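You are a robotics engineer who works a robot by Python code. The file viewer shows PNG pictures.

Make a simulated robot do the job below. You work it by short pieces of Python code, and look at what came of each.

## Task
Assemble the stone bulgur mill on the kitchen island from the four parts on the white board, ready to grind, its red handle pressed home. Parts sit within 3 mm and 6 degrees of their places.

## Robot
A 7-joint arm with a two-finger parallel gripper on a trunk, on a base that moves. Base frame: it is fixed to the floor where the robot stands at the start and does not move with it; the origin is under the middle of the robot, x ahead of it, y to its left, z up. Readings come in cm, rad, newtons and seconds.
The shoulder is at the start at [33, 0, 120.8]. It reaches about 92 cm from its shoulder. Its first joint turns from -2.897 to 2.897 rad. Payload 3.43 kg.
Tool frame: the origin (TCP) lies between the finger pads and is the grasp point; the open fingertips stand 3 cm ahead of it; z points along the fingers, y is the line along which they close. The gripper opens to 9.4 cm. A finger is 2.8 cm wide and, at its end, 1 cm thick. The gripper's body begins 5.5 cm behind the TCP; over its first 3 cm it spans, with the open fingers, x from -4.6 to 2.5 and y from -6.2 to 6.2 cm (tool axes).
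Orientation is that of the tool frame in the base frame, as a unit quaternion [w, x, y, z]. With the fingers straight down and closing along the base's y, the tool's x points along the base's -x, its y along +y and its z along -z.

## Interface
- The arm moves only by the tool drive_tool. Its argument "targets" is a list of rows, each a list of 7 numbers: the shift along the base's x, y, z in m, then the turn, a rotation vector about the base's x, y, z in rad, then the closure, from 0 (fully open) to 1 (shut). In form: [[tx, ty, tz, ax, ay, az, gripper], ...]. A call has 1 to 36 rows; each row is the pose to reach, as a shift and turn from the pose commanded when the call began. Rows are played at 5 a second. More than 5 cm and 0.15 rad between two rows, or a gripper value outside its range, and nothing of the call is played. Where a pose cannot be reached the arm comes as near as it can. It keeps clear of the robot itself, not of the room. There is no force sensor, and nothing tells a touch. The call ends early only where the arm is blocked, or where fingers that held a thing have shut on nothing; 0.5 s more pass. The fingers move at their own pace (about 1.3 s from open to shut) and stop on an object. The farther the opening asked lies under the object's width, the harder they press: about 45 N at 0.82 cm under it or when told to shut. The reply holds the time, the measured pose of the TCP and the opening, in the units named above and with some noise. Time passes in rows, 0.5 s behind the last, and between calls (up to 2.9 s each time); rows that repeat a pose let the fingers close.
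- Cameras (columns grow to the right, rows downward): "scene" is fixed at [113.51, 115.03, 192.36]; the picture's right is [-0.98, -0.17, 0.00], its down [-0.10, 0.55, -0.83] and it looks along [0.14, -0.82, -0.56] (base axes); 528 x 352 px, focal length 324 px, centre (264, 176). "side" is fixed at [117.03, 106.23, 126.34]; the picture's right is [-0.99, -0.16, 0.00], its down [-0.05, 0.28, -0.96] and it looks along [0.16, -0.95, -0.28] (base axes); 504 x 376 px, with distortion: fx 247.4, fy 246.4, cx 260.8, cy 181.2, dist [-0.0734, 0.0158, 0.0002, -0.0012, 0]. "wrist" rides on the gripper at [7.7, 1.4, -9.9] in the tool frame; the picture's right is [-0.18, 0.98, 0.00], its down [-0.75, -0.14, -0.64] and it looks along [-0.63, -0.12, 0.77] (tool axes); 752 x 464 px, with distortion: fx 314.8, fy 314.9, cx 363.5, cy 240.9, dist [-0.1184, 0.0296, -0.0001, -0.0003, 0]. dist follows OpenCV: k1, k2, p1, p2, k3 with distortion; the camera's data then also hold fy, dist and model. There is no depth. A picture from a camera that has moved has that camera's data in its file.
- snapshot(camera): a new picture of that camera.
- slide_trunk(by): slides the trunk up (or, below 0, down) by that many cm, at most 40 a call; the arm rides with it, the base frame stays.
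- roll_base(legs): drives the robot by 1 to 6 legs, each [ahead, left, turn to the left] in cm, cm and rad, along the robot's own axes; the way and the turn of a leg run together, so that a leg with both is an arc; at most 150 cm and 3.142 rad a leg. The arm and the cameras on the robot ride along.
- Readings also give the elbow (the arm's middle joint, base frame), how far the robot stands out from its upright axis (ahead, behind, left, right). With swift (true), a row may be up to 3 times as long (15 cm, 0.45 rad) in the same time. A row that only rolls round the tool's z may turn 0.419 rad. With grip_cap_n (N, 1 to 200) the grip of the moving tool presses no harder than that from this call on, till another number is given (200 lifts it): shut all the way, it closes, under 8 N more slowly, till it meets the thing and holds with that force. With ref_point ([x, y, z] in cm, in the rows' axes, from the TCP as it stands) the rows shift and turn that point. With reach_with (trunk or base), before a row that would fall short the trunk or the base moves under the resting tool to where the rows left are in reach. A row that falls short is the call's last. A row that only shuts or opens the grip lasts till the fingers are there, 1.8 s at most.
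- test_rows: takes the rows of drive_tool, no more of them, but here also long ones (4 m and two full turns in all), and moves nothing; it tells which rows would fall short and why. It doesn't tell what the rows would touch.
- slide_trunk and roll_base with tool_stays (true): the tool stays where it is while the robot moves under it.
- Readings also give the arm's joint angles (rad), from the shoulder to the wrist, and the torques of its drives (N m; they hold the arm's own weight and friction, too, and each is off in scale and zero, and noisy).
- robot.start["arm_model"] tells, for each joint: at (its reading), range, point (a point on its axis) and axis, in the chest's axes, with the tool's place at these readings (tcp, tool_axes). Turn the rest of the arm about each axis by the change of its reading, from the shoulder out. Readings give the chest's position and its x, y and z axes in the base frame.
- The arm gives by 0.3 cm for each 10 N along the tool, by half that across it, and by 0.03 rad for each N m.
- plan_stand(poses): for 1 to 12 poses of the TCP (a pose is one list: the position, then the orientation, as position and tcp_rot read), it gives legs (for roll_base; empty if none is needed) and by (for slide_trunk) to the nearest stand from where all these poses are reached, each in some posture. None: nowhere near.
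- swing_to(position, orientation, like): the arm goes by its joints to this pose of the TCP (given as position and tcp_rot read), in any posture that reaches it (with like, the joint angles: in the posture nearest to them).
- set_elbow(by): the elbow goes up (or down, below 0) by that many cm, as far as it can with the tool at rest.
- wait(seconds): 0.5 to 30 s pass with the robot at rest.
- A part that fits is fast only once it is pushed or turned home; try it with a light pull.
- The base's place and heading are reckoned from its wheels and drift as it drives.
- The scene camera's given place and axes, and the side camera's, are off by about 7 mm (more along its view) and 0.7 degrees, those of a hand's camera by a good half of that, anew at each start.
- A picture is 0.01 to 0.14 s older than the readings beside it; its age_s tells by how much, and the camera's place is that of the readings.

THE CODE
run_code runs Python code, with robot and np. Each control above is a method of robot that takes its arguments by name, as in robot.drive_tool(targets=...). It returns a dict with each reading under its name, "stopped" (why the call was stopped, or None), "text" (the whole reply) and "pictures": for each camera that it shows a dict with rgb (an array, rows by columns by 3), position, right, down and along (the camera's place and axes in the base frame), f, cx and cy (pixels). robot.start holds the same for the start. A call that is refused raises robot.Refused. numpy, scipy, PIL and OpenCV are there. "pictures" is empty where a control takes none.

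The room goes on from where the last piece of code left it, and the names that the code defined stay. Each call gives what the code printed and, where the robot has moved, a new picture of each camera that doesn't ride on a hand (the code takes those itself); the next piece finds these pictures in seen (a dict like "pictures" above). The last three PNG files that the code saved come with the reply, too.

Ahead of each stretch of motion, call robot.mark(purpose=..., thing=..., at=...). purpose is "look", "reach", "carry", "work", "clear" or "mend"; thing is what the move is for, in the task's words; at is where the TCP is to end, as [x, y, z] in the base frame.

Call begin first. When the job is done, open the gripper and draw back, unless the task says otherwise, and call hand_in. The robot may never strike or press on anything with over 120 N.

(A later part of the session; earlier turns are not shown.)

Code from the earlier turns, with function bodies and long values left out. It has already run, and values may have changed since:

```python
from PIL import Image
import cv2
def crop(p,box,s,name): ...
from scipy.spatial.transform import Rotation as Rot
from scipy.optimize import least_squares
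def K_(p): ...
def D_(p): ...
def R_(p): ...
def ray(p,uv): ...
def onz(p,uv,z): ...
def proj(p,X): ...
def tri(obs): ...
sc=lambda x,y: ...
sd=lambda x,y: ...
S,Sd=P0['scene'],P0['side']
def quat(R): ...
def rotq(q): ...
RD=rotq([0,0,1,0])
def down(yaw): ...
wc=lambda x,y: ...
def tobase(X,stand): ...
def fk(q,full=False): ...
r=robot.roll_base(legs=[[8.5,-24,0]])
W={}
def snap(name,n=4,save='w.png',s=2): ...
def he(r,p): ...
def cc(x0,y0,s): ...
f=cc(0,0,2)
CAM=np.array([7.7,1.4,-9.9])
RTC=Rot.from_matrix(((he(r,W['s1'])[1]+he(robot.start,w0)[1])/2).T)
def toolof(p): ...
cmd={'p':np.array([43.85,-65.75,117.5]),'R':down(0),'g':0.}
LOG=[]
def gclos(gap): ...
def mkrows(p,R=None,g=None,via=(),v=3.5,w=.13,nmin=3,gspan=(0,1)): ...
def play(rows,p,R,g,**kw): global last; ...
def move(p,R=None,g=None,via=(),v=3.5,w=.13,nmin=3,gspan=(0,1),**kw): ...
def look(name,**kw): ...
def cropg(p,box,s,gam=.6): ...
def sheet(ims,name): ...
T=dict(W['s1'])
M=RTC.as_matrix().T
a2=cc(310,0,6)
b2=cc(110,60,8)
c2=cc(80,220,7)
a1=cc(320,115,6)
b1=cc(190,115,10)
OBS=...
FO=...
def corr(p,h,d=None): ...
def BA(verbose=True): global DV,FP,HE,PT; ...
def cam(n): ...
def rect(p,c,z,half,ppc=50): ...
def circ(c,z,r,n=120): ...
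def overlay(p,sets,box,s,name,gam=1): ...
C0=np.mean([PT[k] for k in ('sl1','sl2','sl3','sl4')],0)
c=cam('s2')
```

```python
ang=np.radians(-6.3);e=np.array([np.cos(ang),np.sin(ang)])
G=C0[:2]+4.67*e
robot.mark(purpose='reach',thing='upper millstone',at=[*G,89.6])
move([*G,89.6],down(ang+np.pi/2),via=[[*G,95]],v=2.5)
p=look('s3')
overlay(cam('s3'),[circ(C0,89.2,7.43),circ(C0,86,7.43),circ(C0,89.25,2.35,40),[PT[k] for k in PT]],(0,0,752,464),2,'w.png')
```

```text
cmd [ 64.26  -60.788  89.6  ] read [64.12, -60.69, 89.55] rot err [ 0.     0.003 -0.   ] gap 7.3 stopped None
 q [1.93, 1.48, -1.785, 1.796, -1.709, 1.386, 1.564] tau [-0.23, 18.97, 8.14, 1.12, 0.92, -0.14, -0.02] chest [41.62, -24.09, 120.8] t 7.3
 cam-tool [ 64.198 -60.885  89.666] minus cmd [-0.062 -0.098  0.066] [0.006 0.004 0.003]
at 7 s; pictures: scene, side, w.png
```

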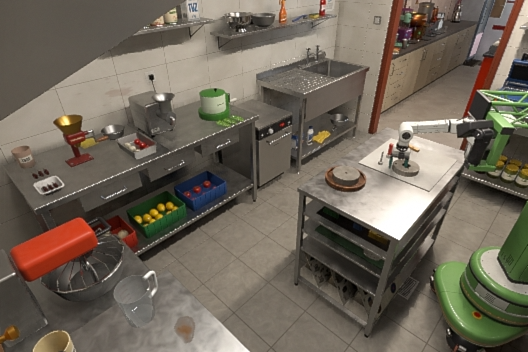

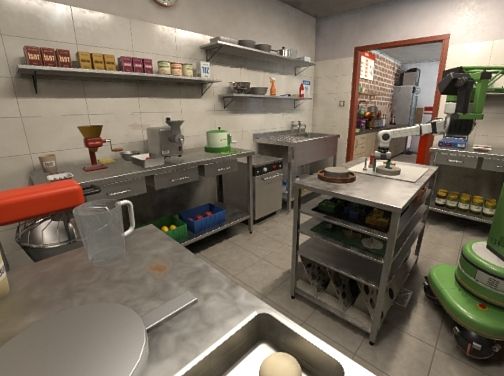

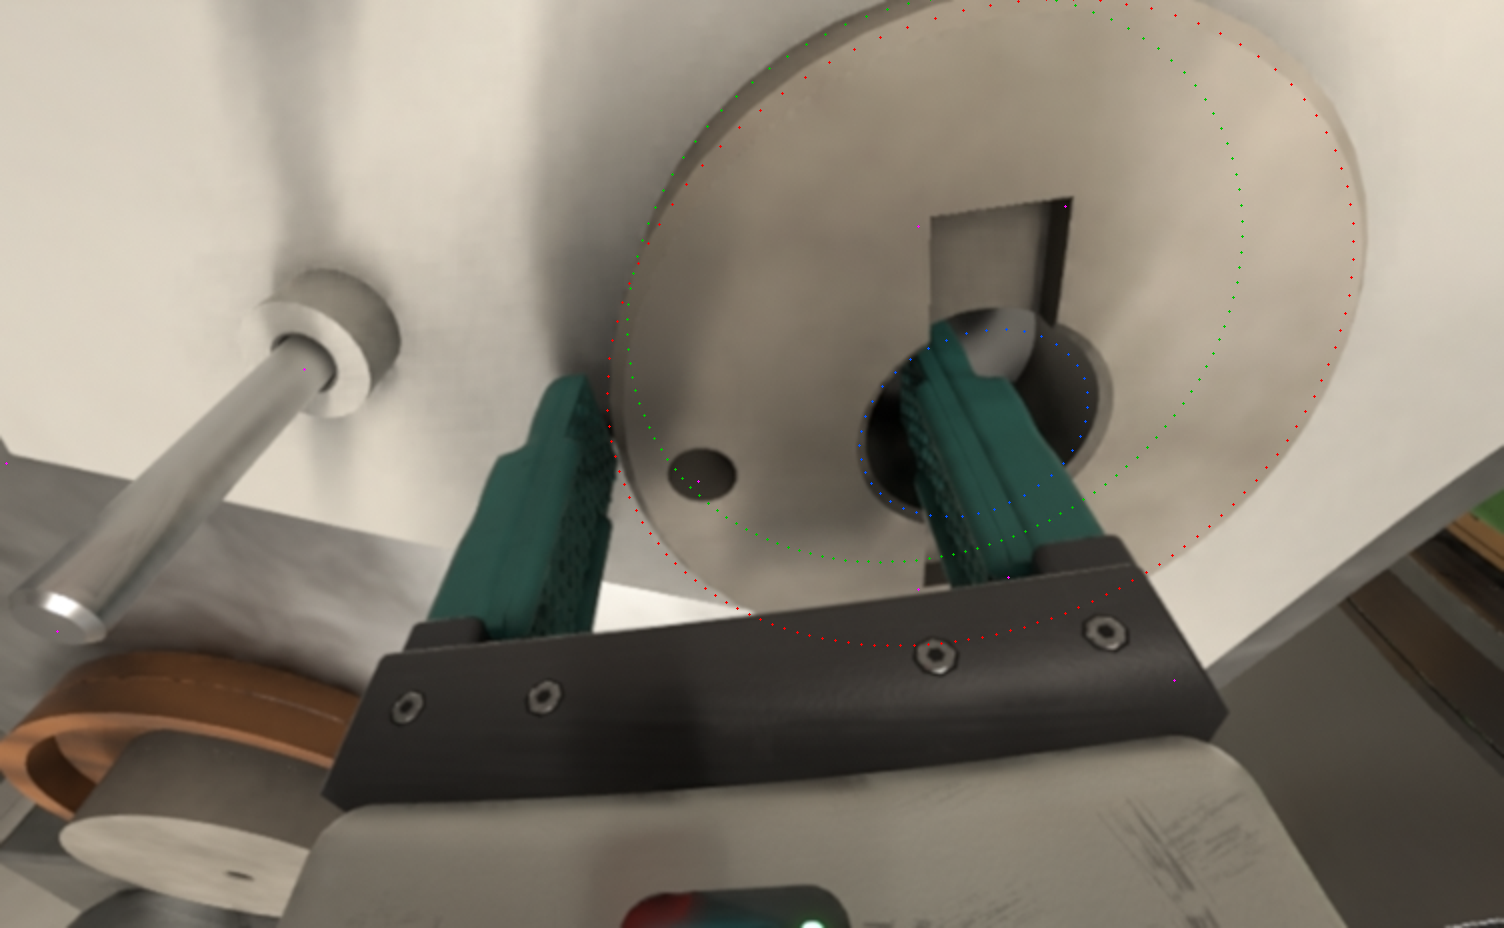

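```python
sheet([cropg(W['s3'],(450,85,550,125),8,1),cropg(W['s3'],(325,215,380,260),8,1)],'a.png')
sheet([cropg(W['s3'],(0,120,210,330),5,1),cropg(W['s3'],(100,420,140,455),8,1)],'b.png')
for rr in [robot.start,r]+[l[1] for l in LOG]:
    X,R=fk(rr['joint angles']);print(X+rr['chest position'],rr['position'],(R*RD.inv()).as_euler('zxy'),rr['chest axes'],rr['robot x, y, heading'])
for n in W: X,R=toolof(W[n]);print(n,X,(R*RD.inv()).as_euler('zxy'))
```

```text
[ 35.306 -41.781 117.467] [35.22, -41.66, 117.47] [-0.002  0.     0.   ] [[1.0, 0.0, 0.0], [0.0, 1.0, 0.0001], [0.0, -0.0001, 1.0]] [-0.13, -0.25, -0.002]
[ 43.889 -65.855 117.49 ] [43.91, -65.87, 117.25] [ 0.001 -0.    -0.   ] [[1.0, -0.0035, -0.0001], [0.0035, 1.0, 0.0006], [0.0001, -0.0006, 1.0]] [8.44, -23.98, -0.002]
[ 62.868 -60.876 103.931] [62.71, -60.96, 103.91] [1.467 0.002 0.002] [[1.0, -0.0035, -0.0001], [0.0035, 1.0, 0.0001], [0.0001, -0.0001, 1.0]] [8.43, -23.95, -0.002]
[ 64.368 -60.727  89.531] [64.12, -60.69, 89.55] [1.466 0.001 0.002] [[1.0, -0.0035, -0.0001], [0.0035, 1.0, 0.0001], [0.0001, -0.0001, 1.0]] [8.43, -23.95, -0.002]
s1 [ 43.829 -65.659 117.639] [-0.002  0.002 -0.   ]
s0 [ 35.298 -41.607 117.704] [ 0.     0.    -0.002]
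s2 [ 62.793 -60.883 103.963] [1.465 0.001 0.001]
s3 [ 64.198 -60.885  89.666] [1.464 0.006 0.004]
at 7 s; pictures: a.png, b.png
```

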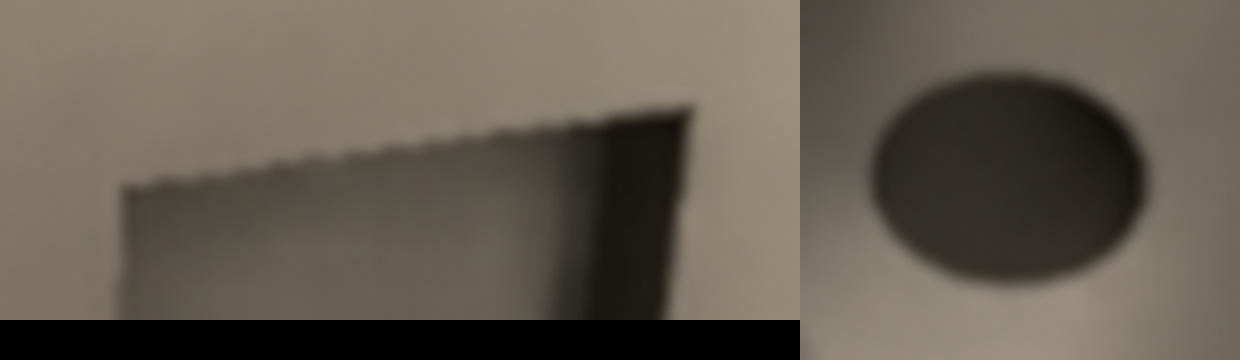

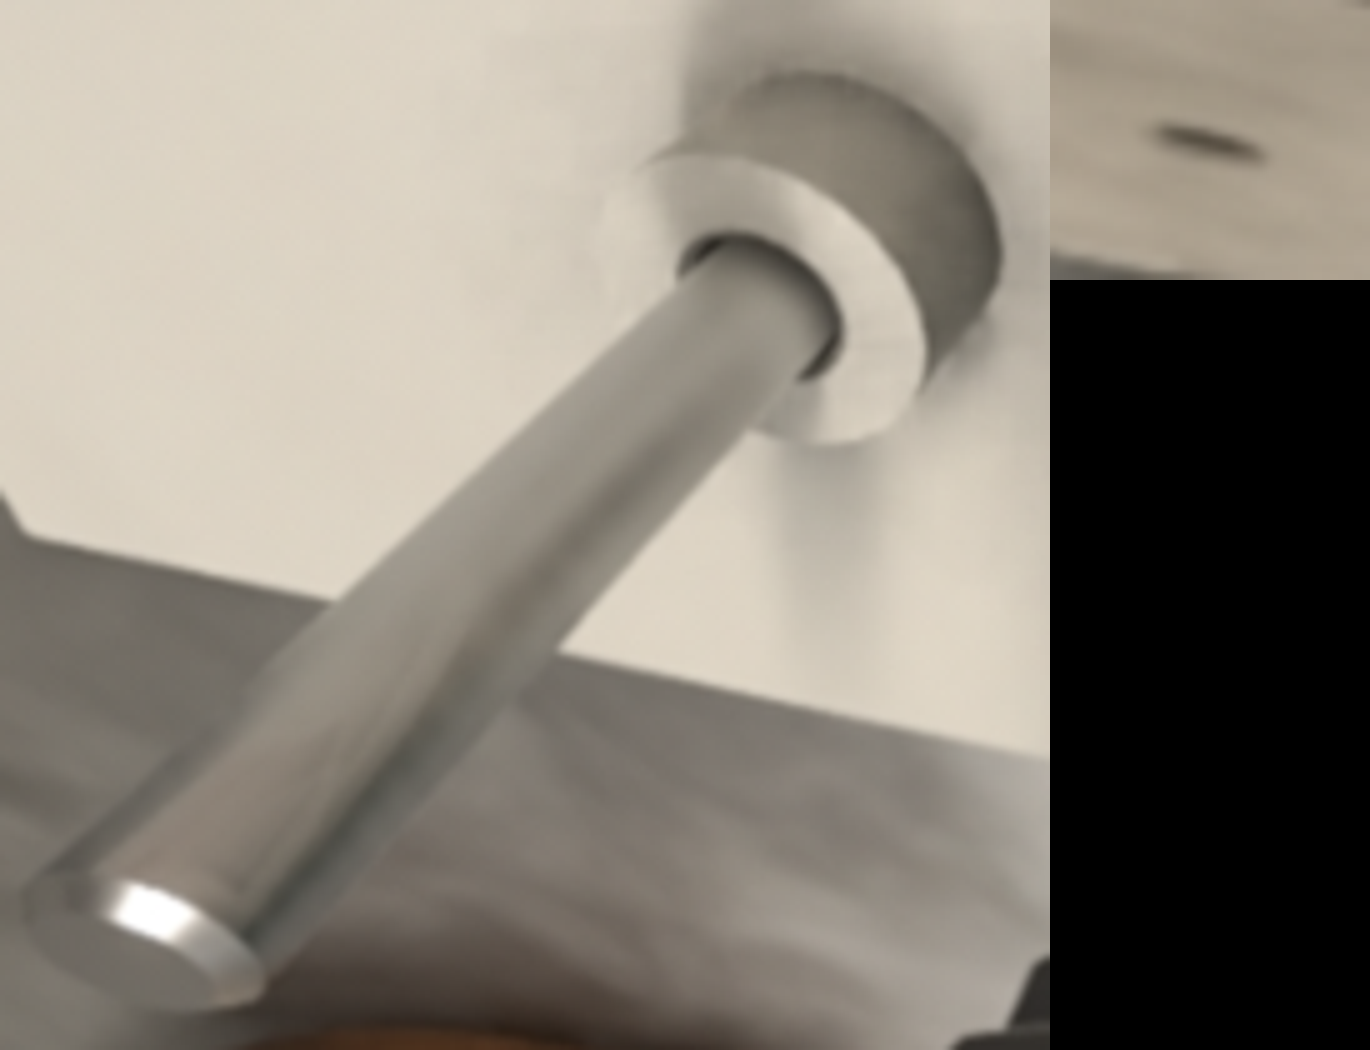

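```python
def toolraw(p):
    R=Rot.from_matrix(R_(p).T)*RTC.inv(); return np.array(p['position'])-R.apply(CAM),R
def fkw(rd):
    X,R=fk(rd['joint angles']);C=Rot.from_matrix(np.array(rd['chest axes']).T);return C.apply(X)+rd['chest position'],C*R
def toolof(p):
    if 'read' not in p: return toolraw(p)
    if 'tool' not in p:
        rd=p['read'];X1,R1=fkw(rd);X2,R2=toolraw(p);X3,R3=np.array(rd['position']),rotq(rd['tcp_rot'])
        R=Rot.concatenate([R1,R2,R3]).mean([.7,.15,.15]);X2=np.array(p['position'])-R.apply(CAM)
        p['tool']=(.5*X1+.25*X2+.25*X3,R)
    return p['tool']
W['s0']['read']={k:v for k,v in robot.start.items() if k!='pictures'};W['s1']['read']={k:v for k,v in r.items() if k!='pictures'}
for n in W: print(n,fkw(W[n]['read'])[0],toolof(W[n])[0],W[n].get('cmd',{}).get('p'),(toolof(W[n])[1]*RD.inv()).as_euler('zxy'))
a3=cc(450,85,8);b3=cc(225,215,8);c3=cc(0,120,5);d3=cc(100-1050/8,420,8)
OBS+=[('s3','sl1',a3(695,103),.4),('s3','sl2',a3(120,186),.4),('s3','hh',b3(1010,183),.5),('s3','c3',c3(25,535),.4),('s3','pintop',c3(125,965),1.),('s3','pinh',c3(760,308),.7),
('s2','mill',c2(627,711),.3),('s3','mill',d3(1208,142),.3)]
def BA(verbose=True,sp=.05,sr=.0015):
    global HE,PT,DV,FP
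    views=sorted({o[0] for o in OBS});names=sorted({o[1] for o in OBS if sum(k[1]==o[1] for k in OBS)>1})
    X0=[tri([(W[o[0]],o[2]) for o in OBS if o[1]==n])[0] for n in names]
    ob=[o for o in OBS if o[1] in names]
    def un(x): return x[:6],x[6:10],dict(zip(views,x[10:10+6*len(views)].reshape(-1,6))),dict(zip(names,x[10+6*len(views):].reshape(-1,3)))
    def res(x):
        h,fp,dv,pt=un(x);cams={v:corr(W[v],h,dv[v]) for v in views};r=[]
        for v,n,uv,s in ob: r+=list((proj(cams[v],pt[n])[0]-uv)/s)
        t=corr(T,h)
        for sx,y,uv in FO: r+=list((proj(t,[sx*fp[0]+fp[3],y+np.sign(y)*fp[1],fp[2]])[0]-uv)/.4)
        r+=list(h[:3]/.4)+list(h[3:]/.007)+[(fp[0]-1.3)/.2,fp[1]/.1,(fp[2]-3)/.08,fp[3]/.03]
        for v in views: r+=list(dv[v][:3]/([.4,.4,sp] if v=='s0' else sp))+list(dv[v][3:]/([sr,sr,.005] if v=='s0' else sr))
        for grp in FLAT:
            z=np.array([pt[k][2] for k in grp if k in pt])
            if len(z)>1: r+=list((z-z.mean())/.02)
        return np.array(r)
    s=least_squares(res,np.r_[np.zeros(6),1.3,0,3,0,np.zeros(6*len(views)),np.ravel(X0)],x_scale='jac')
    HE,FP,DV,PT=un(s.x);sd=np.sqrt(np.diag(np.linalg.inv(s.jac.T@s.jac)));sdd=un(sd)
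    print('HE',HE[:3],HE[3:]*1000,'sd',sd[:3],sd[3:6]*1000,'FP',FP,'cost',2*s.cost,len(s.fun)-len(s.x))
    for n in names:
        if verbose is True or n in verbose: print(n,PT[n],sdd[3][n],[(o[0],np.round(s.fun[2*i:2*i+2]*o[3],1).tolist()) for i,o in enumerate(ob) if o[1]==n])
    for v in DV:
        if verbose is True or v in verbose: print(v,DV[v])
FLAT=[['sl1','sl2','sl3','sl4','hh'],['c1','c2','c3']]
BA()
C0=np.mean([PT[k] for k in ('sl1','sl2','sl3','sl4')],0);print(C0)
def toolv(n):
    X,R=toolof(W[n]);d=DV.get(n,np.zeros(6));return X+d[:3],Rot.from_rotvec(d[3:])*R
X,R=toolv('s3');print('stone centre in tool',R.inv().apply(C0-X))
```

```text
s1 [ 43.742 -65.861 117.464] [ 43.805 -65.814 117.454] None [-0.002  0.001  0.   ]
s0 [ 35.306 -41.781 117.463] [ 35.279 -41.71  117.522] None [-0.001  0.    -0.   ]
s2 [ 62.738 -60.948 103.925] [ 62.748 -60.934 103.932] [ 62.825 -60.936 104.   ] [1.463 0.002 0.002]
s3 [ 64.237 -60.803  89.525] [ 64.203 -60.807  89.559] [ 64.26  -60.788  89.6  ] [1.463 0.001 0.003]
HE [ 0.409 -0.373 -0.05 ] [-0.133 -4.563  0.33 ] sd [0.077 0.041 0.126] [1.916 1.926 1.813] FP [ 1.339  0.019  3.002 -0.005] cost 24.608263689871443 54
barhole [ 50.087 -87.719  87.472] [0.115 0.157 0.262] [('s0', [0.0, 0.0]), ('s1', [-0.0, -0.0])]
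c1 [ 50.072 -40.876  85.69 ] [0.09  0.108 0.175] [('s0', [0.0, 0.3]), ('s1', [-0.0, -0.2])]
c2 [  61.489 -102.389   85.691] [0.157 0.216 0.176] [('s0', [0.1, -0.1]), ('s1', [-0.1, 0.0])]
c3 [ 86.546 -65.209  85.691] [0.168 0.097 0.175] [('s1', [-0.2, -0.4]), ('s2', [-0.2, -0.0]), ('s3', [0.1, 0.1])]
hh [ 65.225 -60.996  89.452] [0.044 0.067 0.134] [('s0', [-0.0, -0.1]), ('s1', [0.1, 0.0]), ('s2', [-0.0, -0.0]), ('s3', [0.0, -0.1])]
mill [ 95.073 -44.24   90.501] [0.248 0.201 0.195] [('s2', [0.1, 0.1]), ('s3', [-0.1, -0.0])]
pinh [ 73.268 -65.263  87.584] [0.13  0.085 0.203] [('s1', [-0.0, 0.1]), ('s2', [-0.1, -0.0]), ('s3', [0.1, 0.0])]
pintop [ 73.187 -65.273  94.822] [0.08  0.078 0.142] [('s1', [0.6, 0.6]), ('s2', [0.1, -0.1]), ('s3', [-0.1, -0.3])]
sl1 [ 57.848 -64.719  89.452] [0.046 0.063 0.134] [('s1', [0.1, -0.3]), ('s2', [-0.2, 0.1]), ('s3', [0.1, -0.1])]
sl2 [ 60.137 -64.974  89.447] [0.043 0.064 0.134] [('s1', [-0.3, 0.2]), ('s2', [0.3, -0.1]), ('s3', [-0.1, 0.1])]
sl3 [ 58.879 -55.737  89.451] [0.05  0.071 0.134] [('s1', [0.1, 0.0]), ('s2', [-0.1, 0.1]), ('s0', [-0.7, -0.6])]
sl4 [ 61.109 -55.977  89.447] [0.05  0.072 0.134] [('s1', [-0.2, 0.2]), ('s2', [0.2, -0.0]), ('s0', [0.7, 0.4])]
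s0 [ 0.135 -0.054 -0.008  0.     0.    -0.001]
s1 [ 0.014  0.008  0.025 -0.    -0.     0.   ]
s2 [-0.033 -0.012 -0.005 -0.     0.     0.   ]
s3 [ 0.017  0.006 -0.012  0.     0.    -0.   ]
[ 59.493 -60.352  89.449]
stone centre in tool [0.065 4.747 0.112]
at 7 s; pictures: none, as the robot has not moved
```

```python
def grip(g,**kw): return play([[0,0,0,0,0,0,float(g)]],cmd['p'],cmd['R'],g,**kw)
grip(1.)
p=look('s4',save=None)
robot.mark(purpose='carry',thing='upper millstone',at=[98.65,-41.24,94.3])
move(cmd['p']+[0,0,3.5],v=1.5)
p=look('s5')
sheet([cropg(W['s4'],(280,0,700,340),2,1),cropg(W['s5'],(280,0,700,340),2,1)],'a.png')
```

```text
cmd [ 64.26  -60.788  89.6  ] read [64.08, -60.9, 89.54] rot err [ 0.     0.003 -0.   ] gap 5.69 stopped None
 q [1.93, 1.48, -1.787, 1.794, -1.709, 1.386, 1.562] tau [-0.73, 18.42, 7.78, 1.76, 1.75, 0.01, 0.22] chest [41.62, -24.11, 120.8] t 8.9
 cam-tool [ 64.12  -60.892  89.504] minus cmd [-0.14  -0.104 -0.096] [0.001 0.004 0.002]
cmd [ 64.26  -60.788  93.1  ] read [64.1, -60.83, 93.08] rot err [-0.003  0.003 -0.003] gap 4.69 stopped stopped in row 4: the held thing left the tool; the commanded pose is now the measured one
 q [1.937, 1.534, -1.737, 1.824, -1.649, 1.424, 1.578] tau [-0.8, 19.18, 7.71, 0.17, 0.92, -0.13, 0.01] chest [41.62, -24.1, 120.8] t 10.2
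 cam-tool [ 64.156 -60.788  93.142] minus cmd [-0.103 -0.     0.042] [-0.     0.004 -0.004]
at 10 s; pictures: scene, side, w.png, a.png
```

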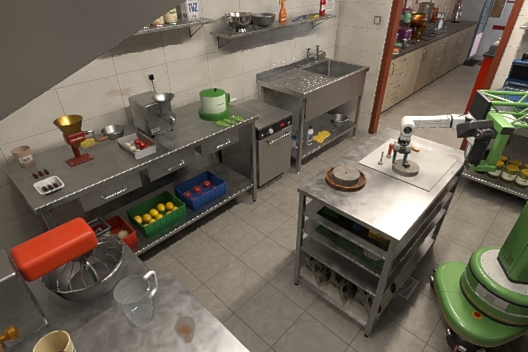

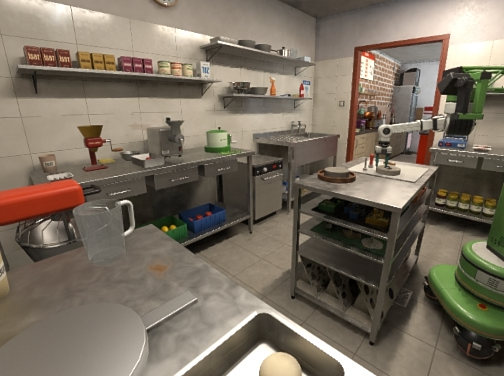

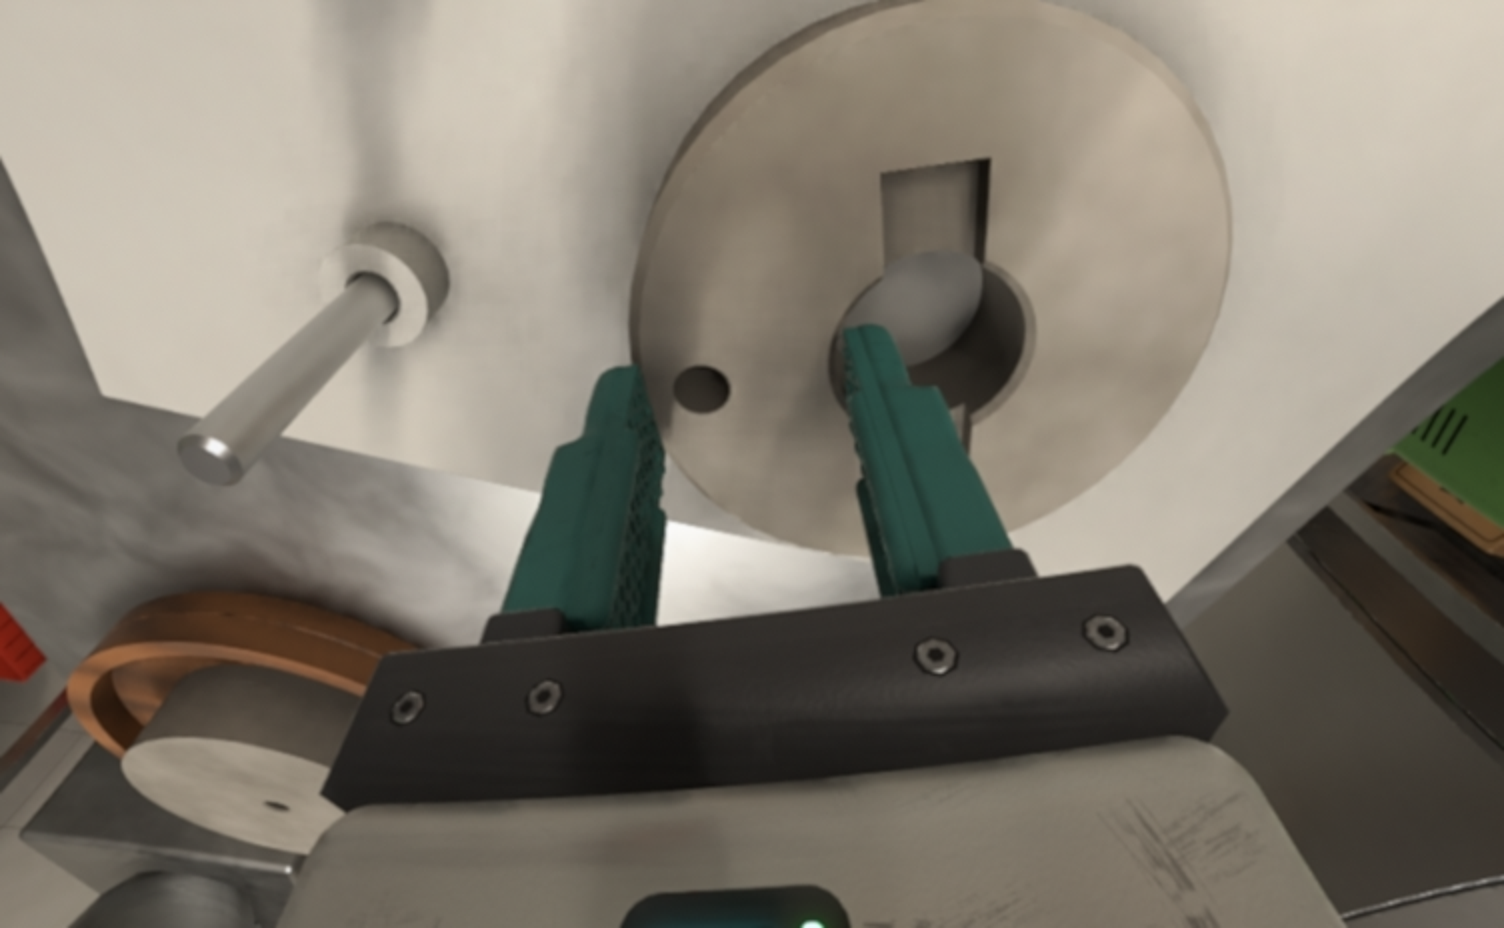

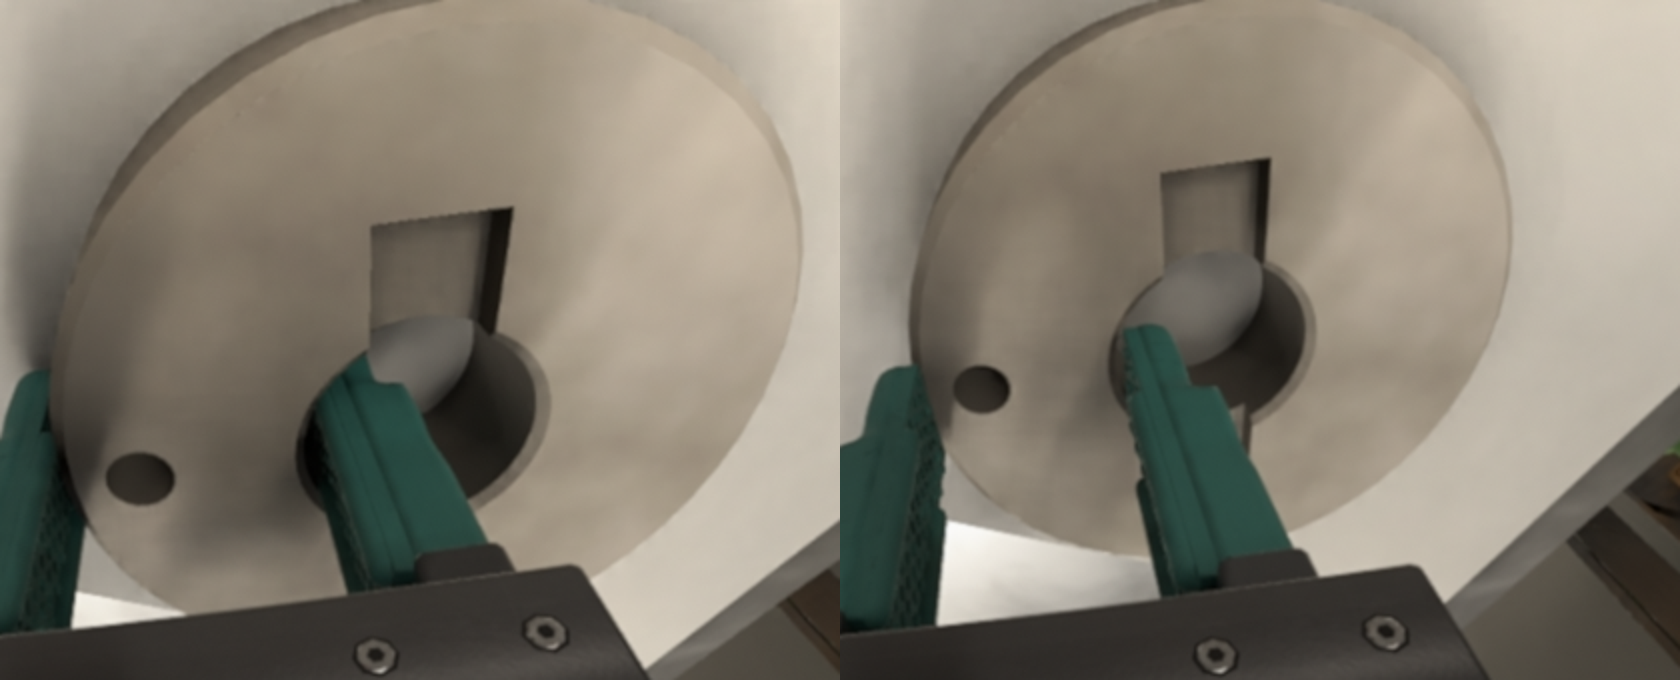

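```python
print(last['text'])
p=snap('s5b')
sheet([cropg(W['s4'],(450,85,550,125),7,1),cropg(W['s5'],(420,65,520,105),7,1)],'a.png')
sheet([cropg(W['s4'],(250,170,380,330),5),cropg(W['s4'],(410,150,560,310),5)],'b.png')
t=corr(T,HE)
def ony(p,uv,y):
    o,d=ray(p,uv);return o+d*(y-o[1])/d[1]
L=cc(210,180,7);Rr=cc(360,145,7)
for n,uv,y in [('far rail L',L(520,590),-4.73),('far rail L0',L(505,565),-4.73),('far rail L in',L(470,570),-4.73),('far rail L top',L(430,975),-4.73),('near rail L',L(392,325),-4.73),('near rail L top',L(175,960),-4.73),('far rail R',Rr(855,635),4.73),('far rail Rtop',Rr(1010,1015),4.73),('near rail R',Rr(868,350),4.73),('near R top',Rr(1215,975),4.73)]: print(n,ony(t,uv,y))
```

```text
clock: 10.2
position: [64.1, -60.83, 93.08]
tcp_rot: [-0.002, -0.666, 0.746, 0.0]
finger_gap: 4.69
joint angles: [1.937, 1.534, -1.737, 1.824, -1.649, 1.424, 1.578]
joint torques: [-0.8, 19.18, 7.71, 0.17, 0.92, -0.13, 0.01]
elbow: [31.44, -59.93, 118.91]
joints allow a turn about the tool's z of: [1.396, -4.538]
trunk travel left (down, up): [-40.3, 20.7]
robot x, y, heading: [8.43, -23.95, -0.002]
stands out: [60.8, 45.0, 32.8, 47.1]
chest position: [41.62, -24.1, 120.8]
chest axes: [[1.0, -0.0035, -0.0001], [0.0035, 1.0, 0.0001], [0.0001, -0.0001, 1.0]]
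stopped in row 4: the held thing left the tool; the commanded pose is now the measured one
far rail L [-1.585 -4.73   0.905]
far rail L0 [-1.308 -4.73   0.869]
far rail L in [-0.907 -4.73   0.407]
far rail L top [-1.722 -4.73  -2.224]
near rail L [ 0.761 -4.73   0.906]
near rail L top [ 0.599 -4.73  -3.81 ]
far rail R [-1.781  4.73   1.179]
far rail Rtop [-1.956  4.73  -1.983]
near rail R [0.392 4.73  1.277]
near R top [ 0.495  4.73  -3.865]
at 11 s; pictures: w.png, a.png, b.png
```

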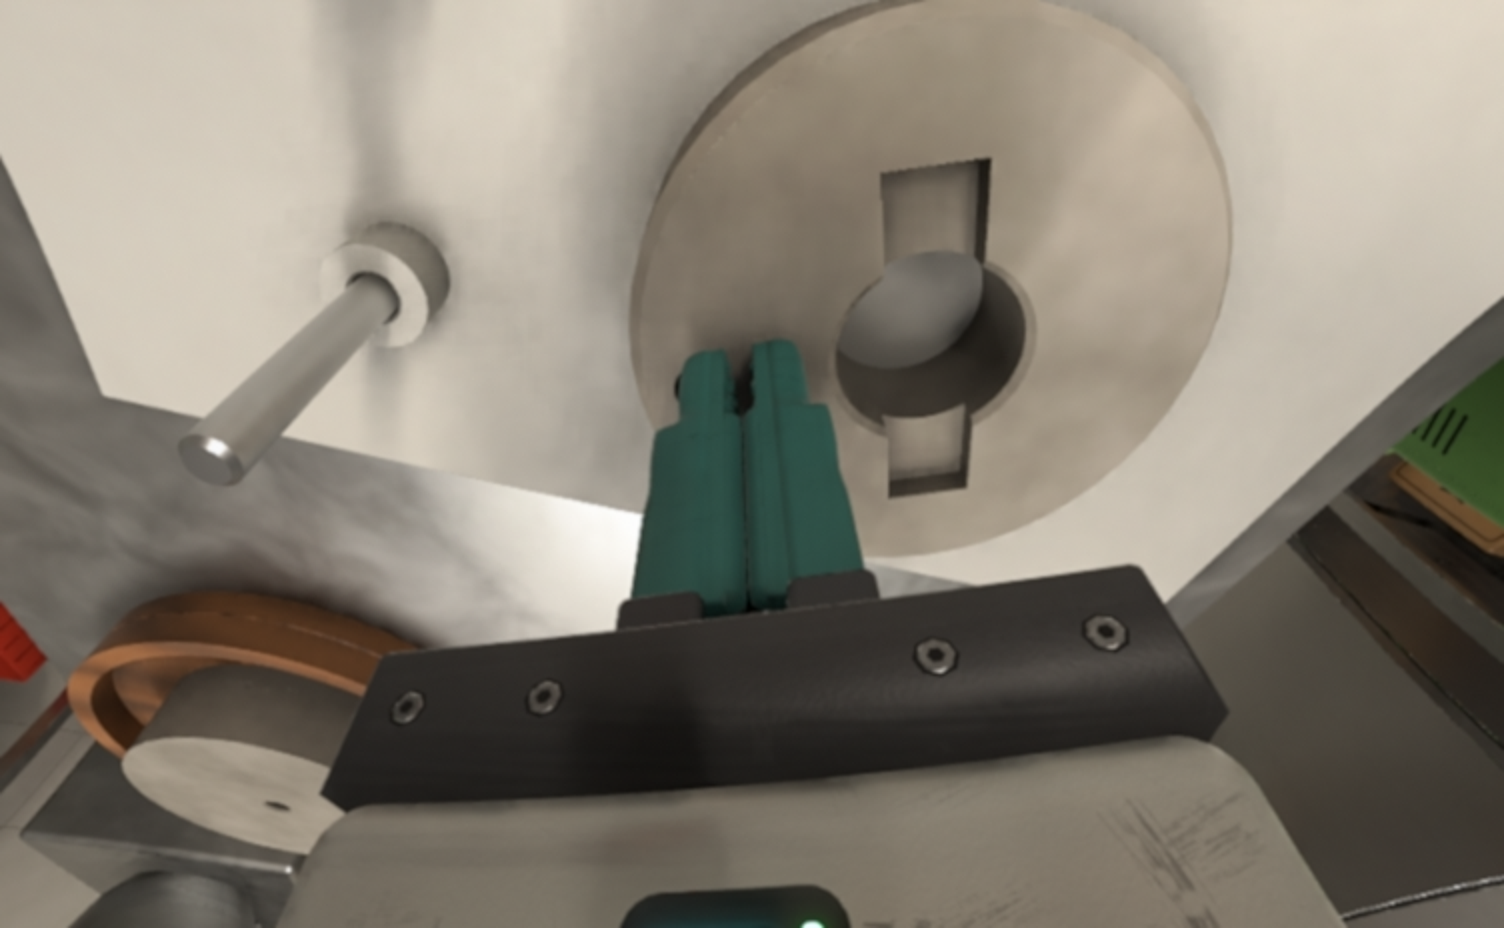

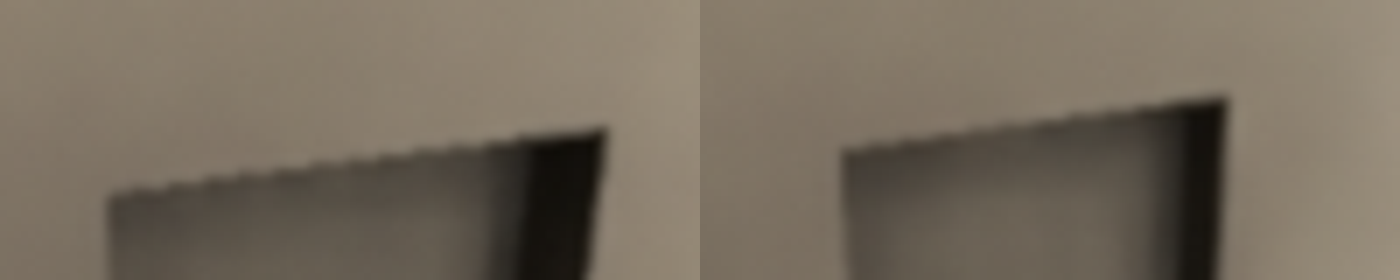

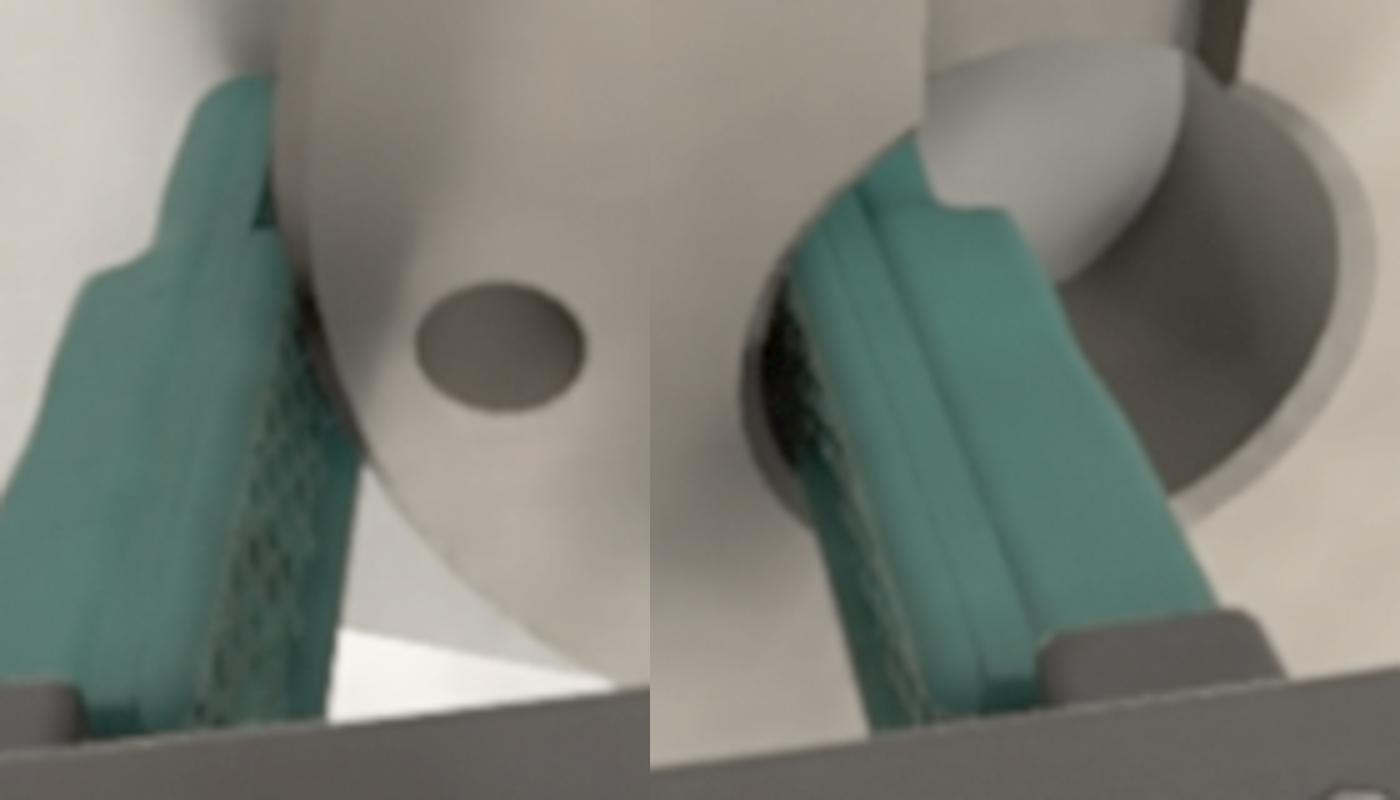

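```python
a4=cc(450,85,7);a5=cc(320,65,7)
for n,pp in [('s4',[a4(609,126),a4(106,198)]),('s5',[a5(1229,95),a5(841,150)])]:
    print(n,[onz(cam(n),u,89.45)-PT[k] for u,k in zip(pp,('sl1','sl2'))])
print('fixed check s5',onz(cam('s5'),f(102,395),PT['c3'][2])-PT['c3'],proj(cam('s5'),[PT['c3'],PT['pintop'],PT['mill']])*2+.5)
sheet([cropg(W['s5b'],(305,160,445,320),7)],'a.png')
overlay(cam('s5'),[circ(C0,89.15,7.43),circ(C0,85.7,7.43),circ(C0,89.25,2.35,40),circ(C0,85.7,2.35,40),circ(PT['pinh'],PT['pinh'][2],1.5,40),[PT[k] for k in PT]],(0,0,752,464),2,'w.png')
print([ (l[1]['clock'],l[1]['joint torques']) for l in LOG])
```

```text
s4 [array([-0.091,  0.065, -0.002]), array([-0.08 ,  0.054,  0.003])]
s5 [array([ 0.018,  0.252, -0.002]), array([0.007, 0.207, 0.003])]
fixed check s5 [-0.101  0.002  0.   ] [[100.082 395.732]
 [204.39  465.809]
 [276.225 805.643]]
[(5.3, [-0.32, 18.59, 8.07, -0.41, 1.07, -0.1, -0.01]), (7.3, [-0.23, 18.97, 8.14, 1.12, 0.92, -0.14, -0.02]), (8.9, [-0.73, 18.42, 7.78, 1.76, 1.75, 0.01, 0.22]), (10.2, [-0.8, 19.18, 7.71, 0.17, 0.92, -0.13, 0.01])]
at 11 s; pictures: a.png, w.png
```

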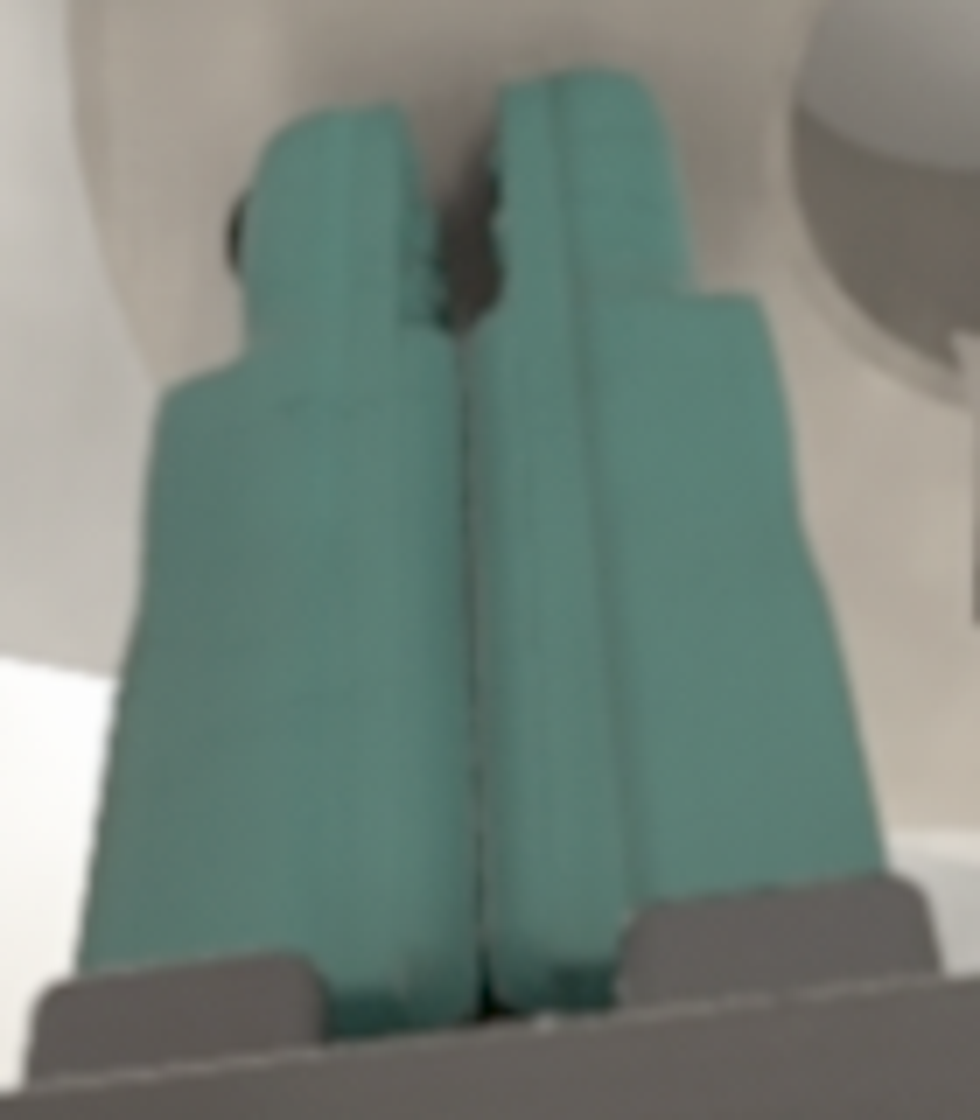

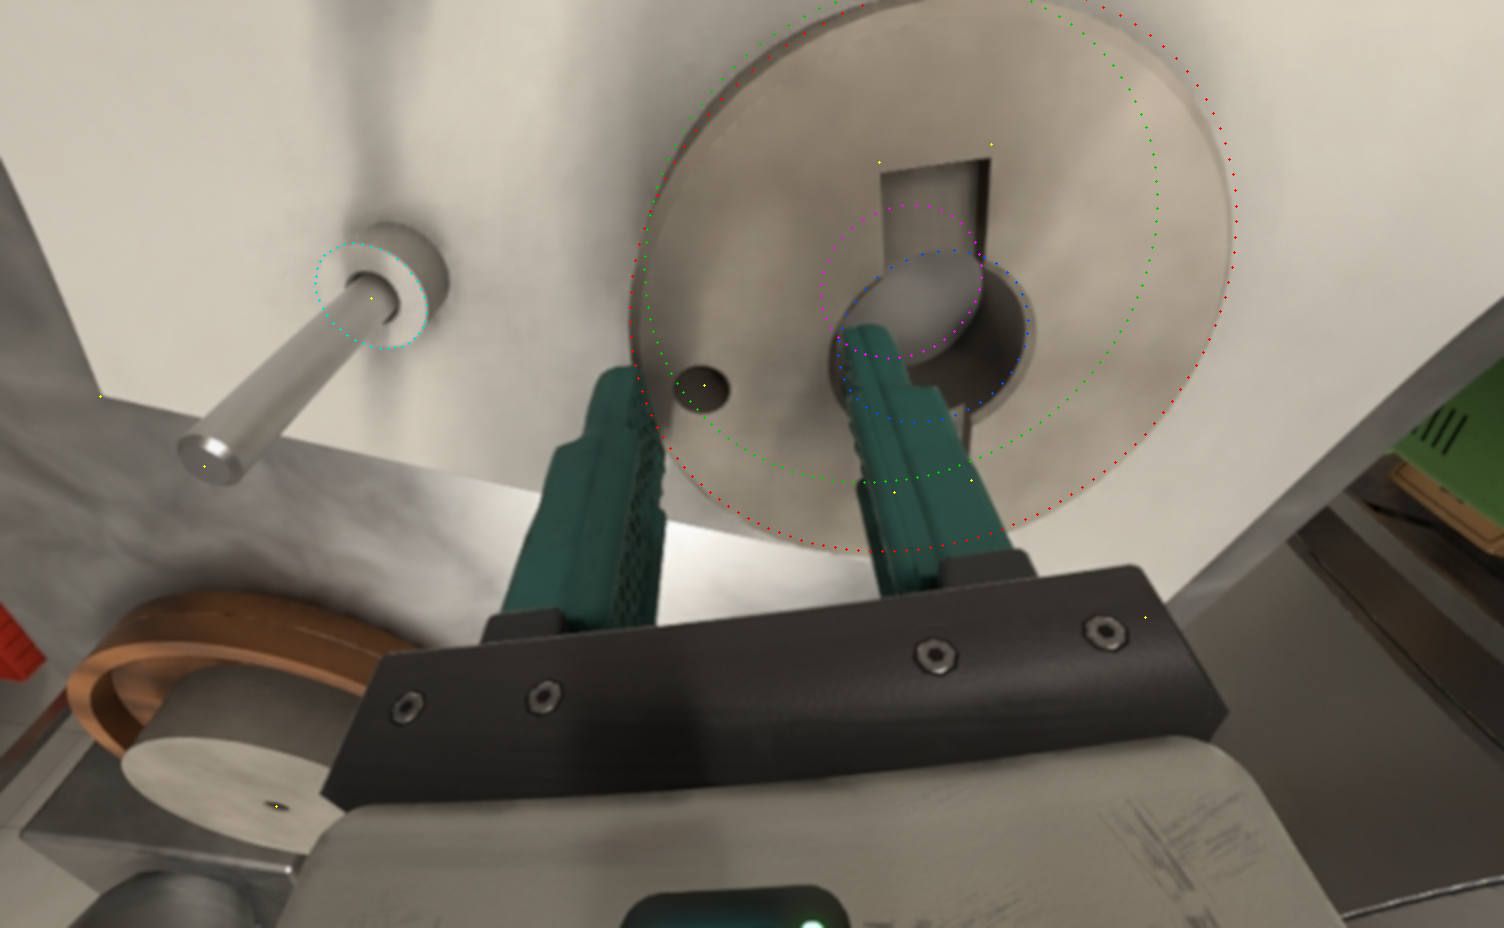

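```python
def edge_line(p,a,b,hw=4,n=20,ch=None):
    img=p['rgb'].astype(np.float32); g=img.mean(2) if ch is None else img@np.array(ch,np.float32)
    a,b=np.array(a,float),np.array(b,float);d=(b-a)/np.linalg.norm(b-a);nn=np.array([-d[1],d[0]]);s=np.arange(-hw,hw+.01,.1);out=[]
    from scipy.ndimage import map_coordinates
    for t in np.linspace(0,1,n):
        Q=a+t*(b-a)+s[:,None]*nn;v=map_coordinates(g,[Q[:,1],Q[:,0]],order=1);gr=np.abs(np.gradient(v));w=np.maximum(gr-.4*gr.max(),0)
        out.append((Q*w[:,None]).sum(0)/w.sum())
    return np.array(out)
sheet([cropg(W[n],(x,172,x+50,242),6) for n,x in [('s1',225),('s2',245),('s4',262),('s5',272),('s5b',318)]],'a.png')
sheet([cropg(W[n],(x,148,x+62,218),5) for n,x in [('s1',470),('s2',446),('s4',428),('s5',416),('s5b',368)]],'b.png')
for n in ('s3','s4','s5','s5b'): print(n,W[n]['age_s'])
```

```text
s3 0.022
s4 0.052
s5 0.033
s5b 0.042
at 11 s; pictures: a.png, b.png
```

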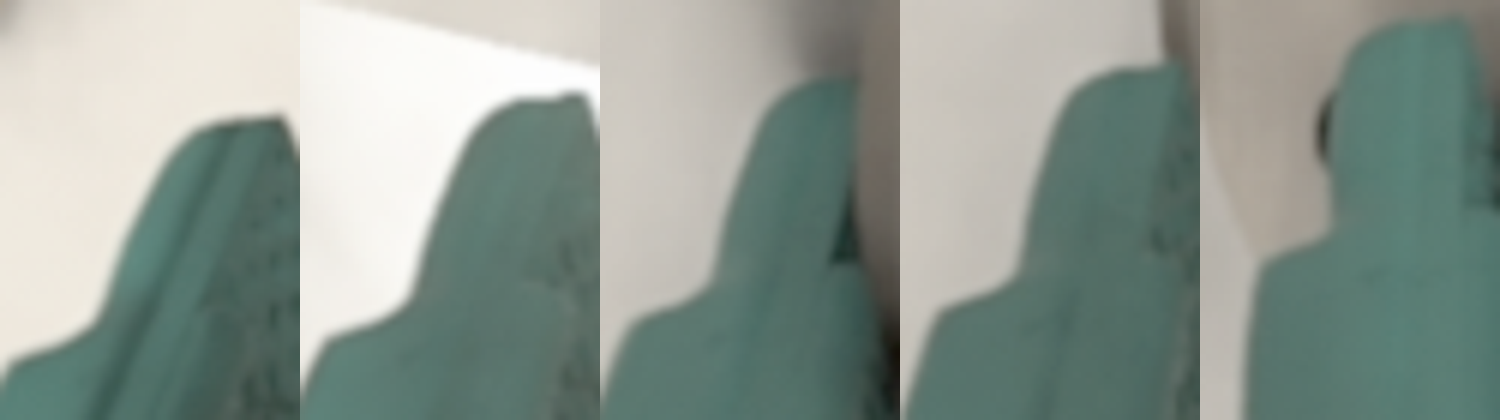

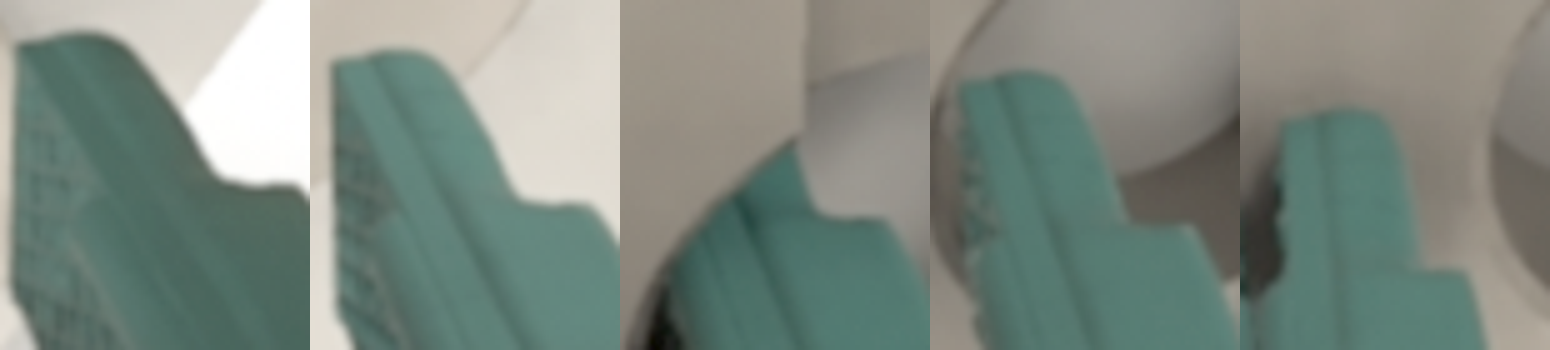

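```python
t=corr(T,HE)
Ls=[(10,362),(328,342),(633,320),(940,310),(1262,265)];Lx=[225,245,262,272,318]
Rs=[(300,186),(590,203),(885,217),(1192,224),(1470,270)];Rx=[470,446,428,416,368]
Lt=[(285,113),(585,91),None,(1180,62),(1465,17)];Rt=[(17,43),(331,60),None,(959,81),(1280,119)]
for i,g in enumerate([9.42,7.3,5.69,4.69,0]):
    l=cc(Lx[i]-50*i,172,6);rr=cc(Rx[i]-62*i,148,5)
    A=onz(t,l(*Ls[i]),1.0);B=onz(t,rr(*Rs[i]),1.0)
    s=f'{g} step {A} {B} sep {B[1]-A[1]:.3f}'
    if Lt[i]:
        A=onz(t,l(*Lt[i]),3);B=onz(t,rr(*Rt[i]),3);s+=f' tip {A} {B} sep {B[1]-A[1]:.3f}'
    print(s)
```

```text
9.42 step [ 0.727 -6.707  1.   ] [0.732 6.538 1.   ] sep 13.244 tip [ 1.313 -4.715  3.   ] [1.346 4.729 3.   ] sep 9.444
7.3 step [ 0.703 -5.568  1.   ] [0.764 5.373 1.   ] sep 10.941 tip [ 1.315 -3.699  3.   ] [1.354 3.685 3.   ] sep 7.384
5.69 step [ 0.742 -4.69   1.   ] [0.778 4.507 1.   ] sep 9.197
4.69 step [ 0.734 -4.165  1.   ] [0.8   3.989 1.   ] sep 8.154 tip [ 1.324 -2.406  3.   ] [1.366 2.405 3.   ] sep 4.811
0 step [ 0.71  -1.917  1.   ] [0.751 1.744 1.   ] sep 3.661 tip [ 1.325 -0.336  3.   ] [1.36  0.313 3.   ] sep 0.650
at 11 s; pictures: none, as the robot has not moved
```

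```python
W['s5b']['read']=W['s5']['read']
sheet([cropg(W['s5b'],(430,70,505,100),8,1),cropg(W['s5b'],(430,225,505,255),8,1)],'a.png')
sheet([cropg(W['s5b'],(35,180,135,250),7,1),cropg(W['s5b'],(155,110,230,180),7,1),cropg(W['s5b'],(120,390,155,415),7,1)],'b.png')
print(toolof(W['s5b'])[0],toolof(W['s5'])[0])
```

```text
[ 64.157 -60.791  93.148] [ 64.156 -60.788  93.142]
at 11 s; pictures: a.png, b.png
```

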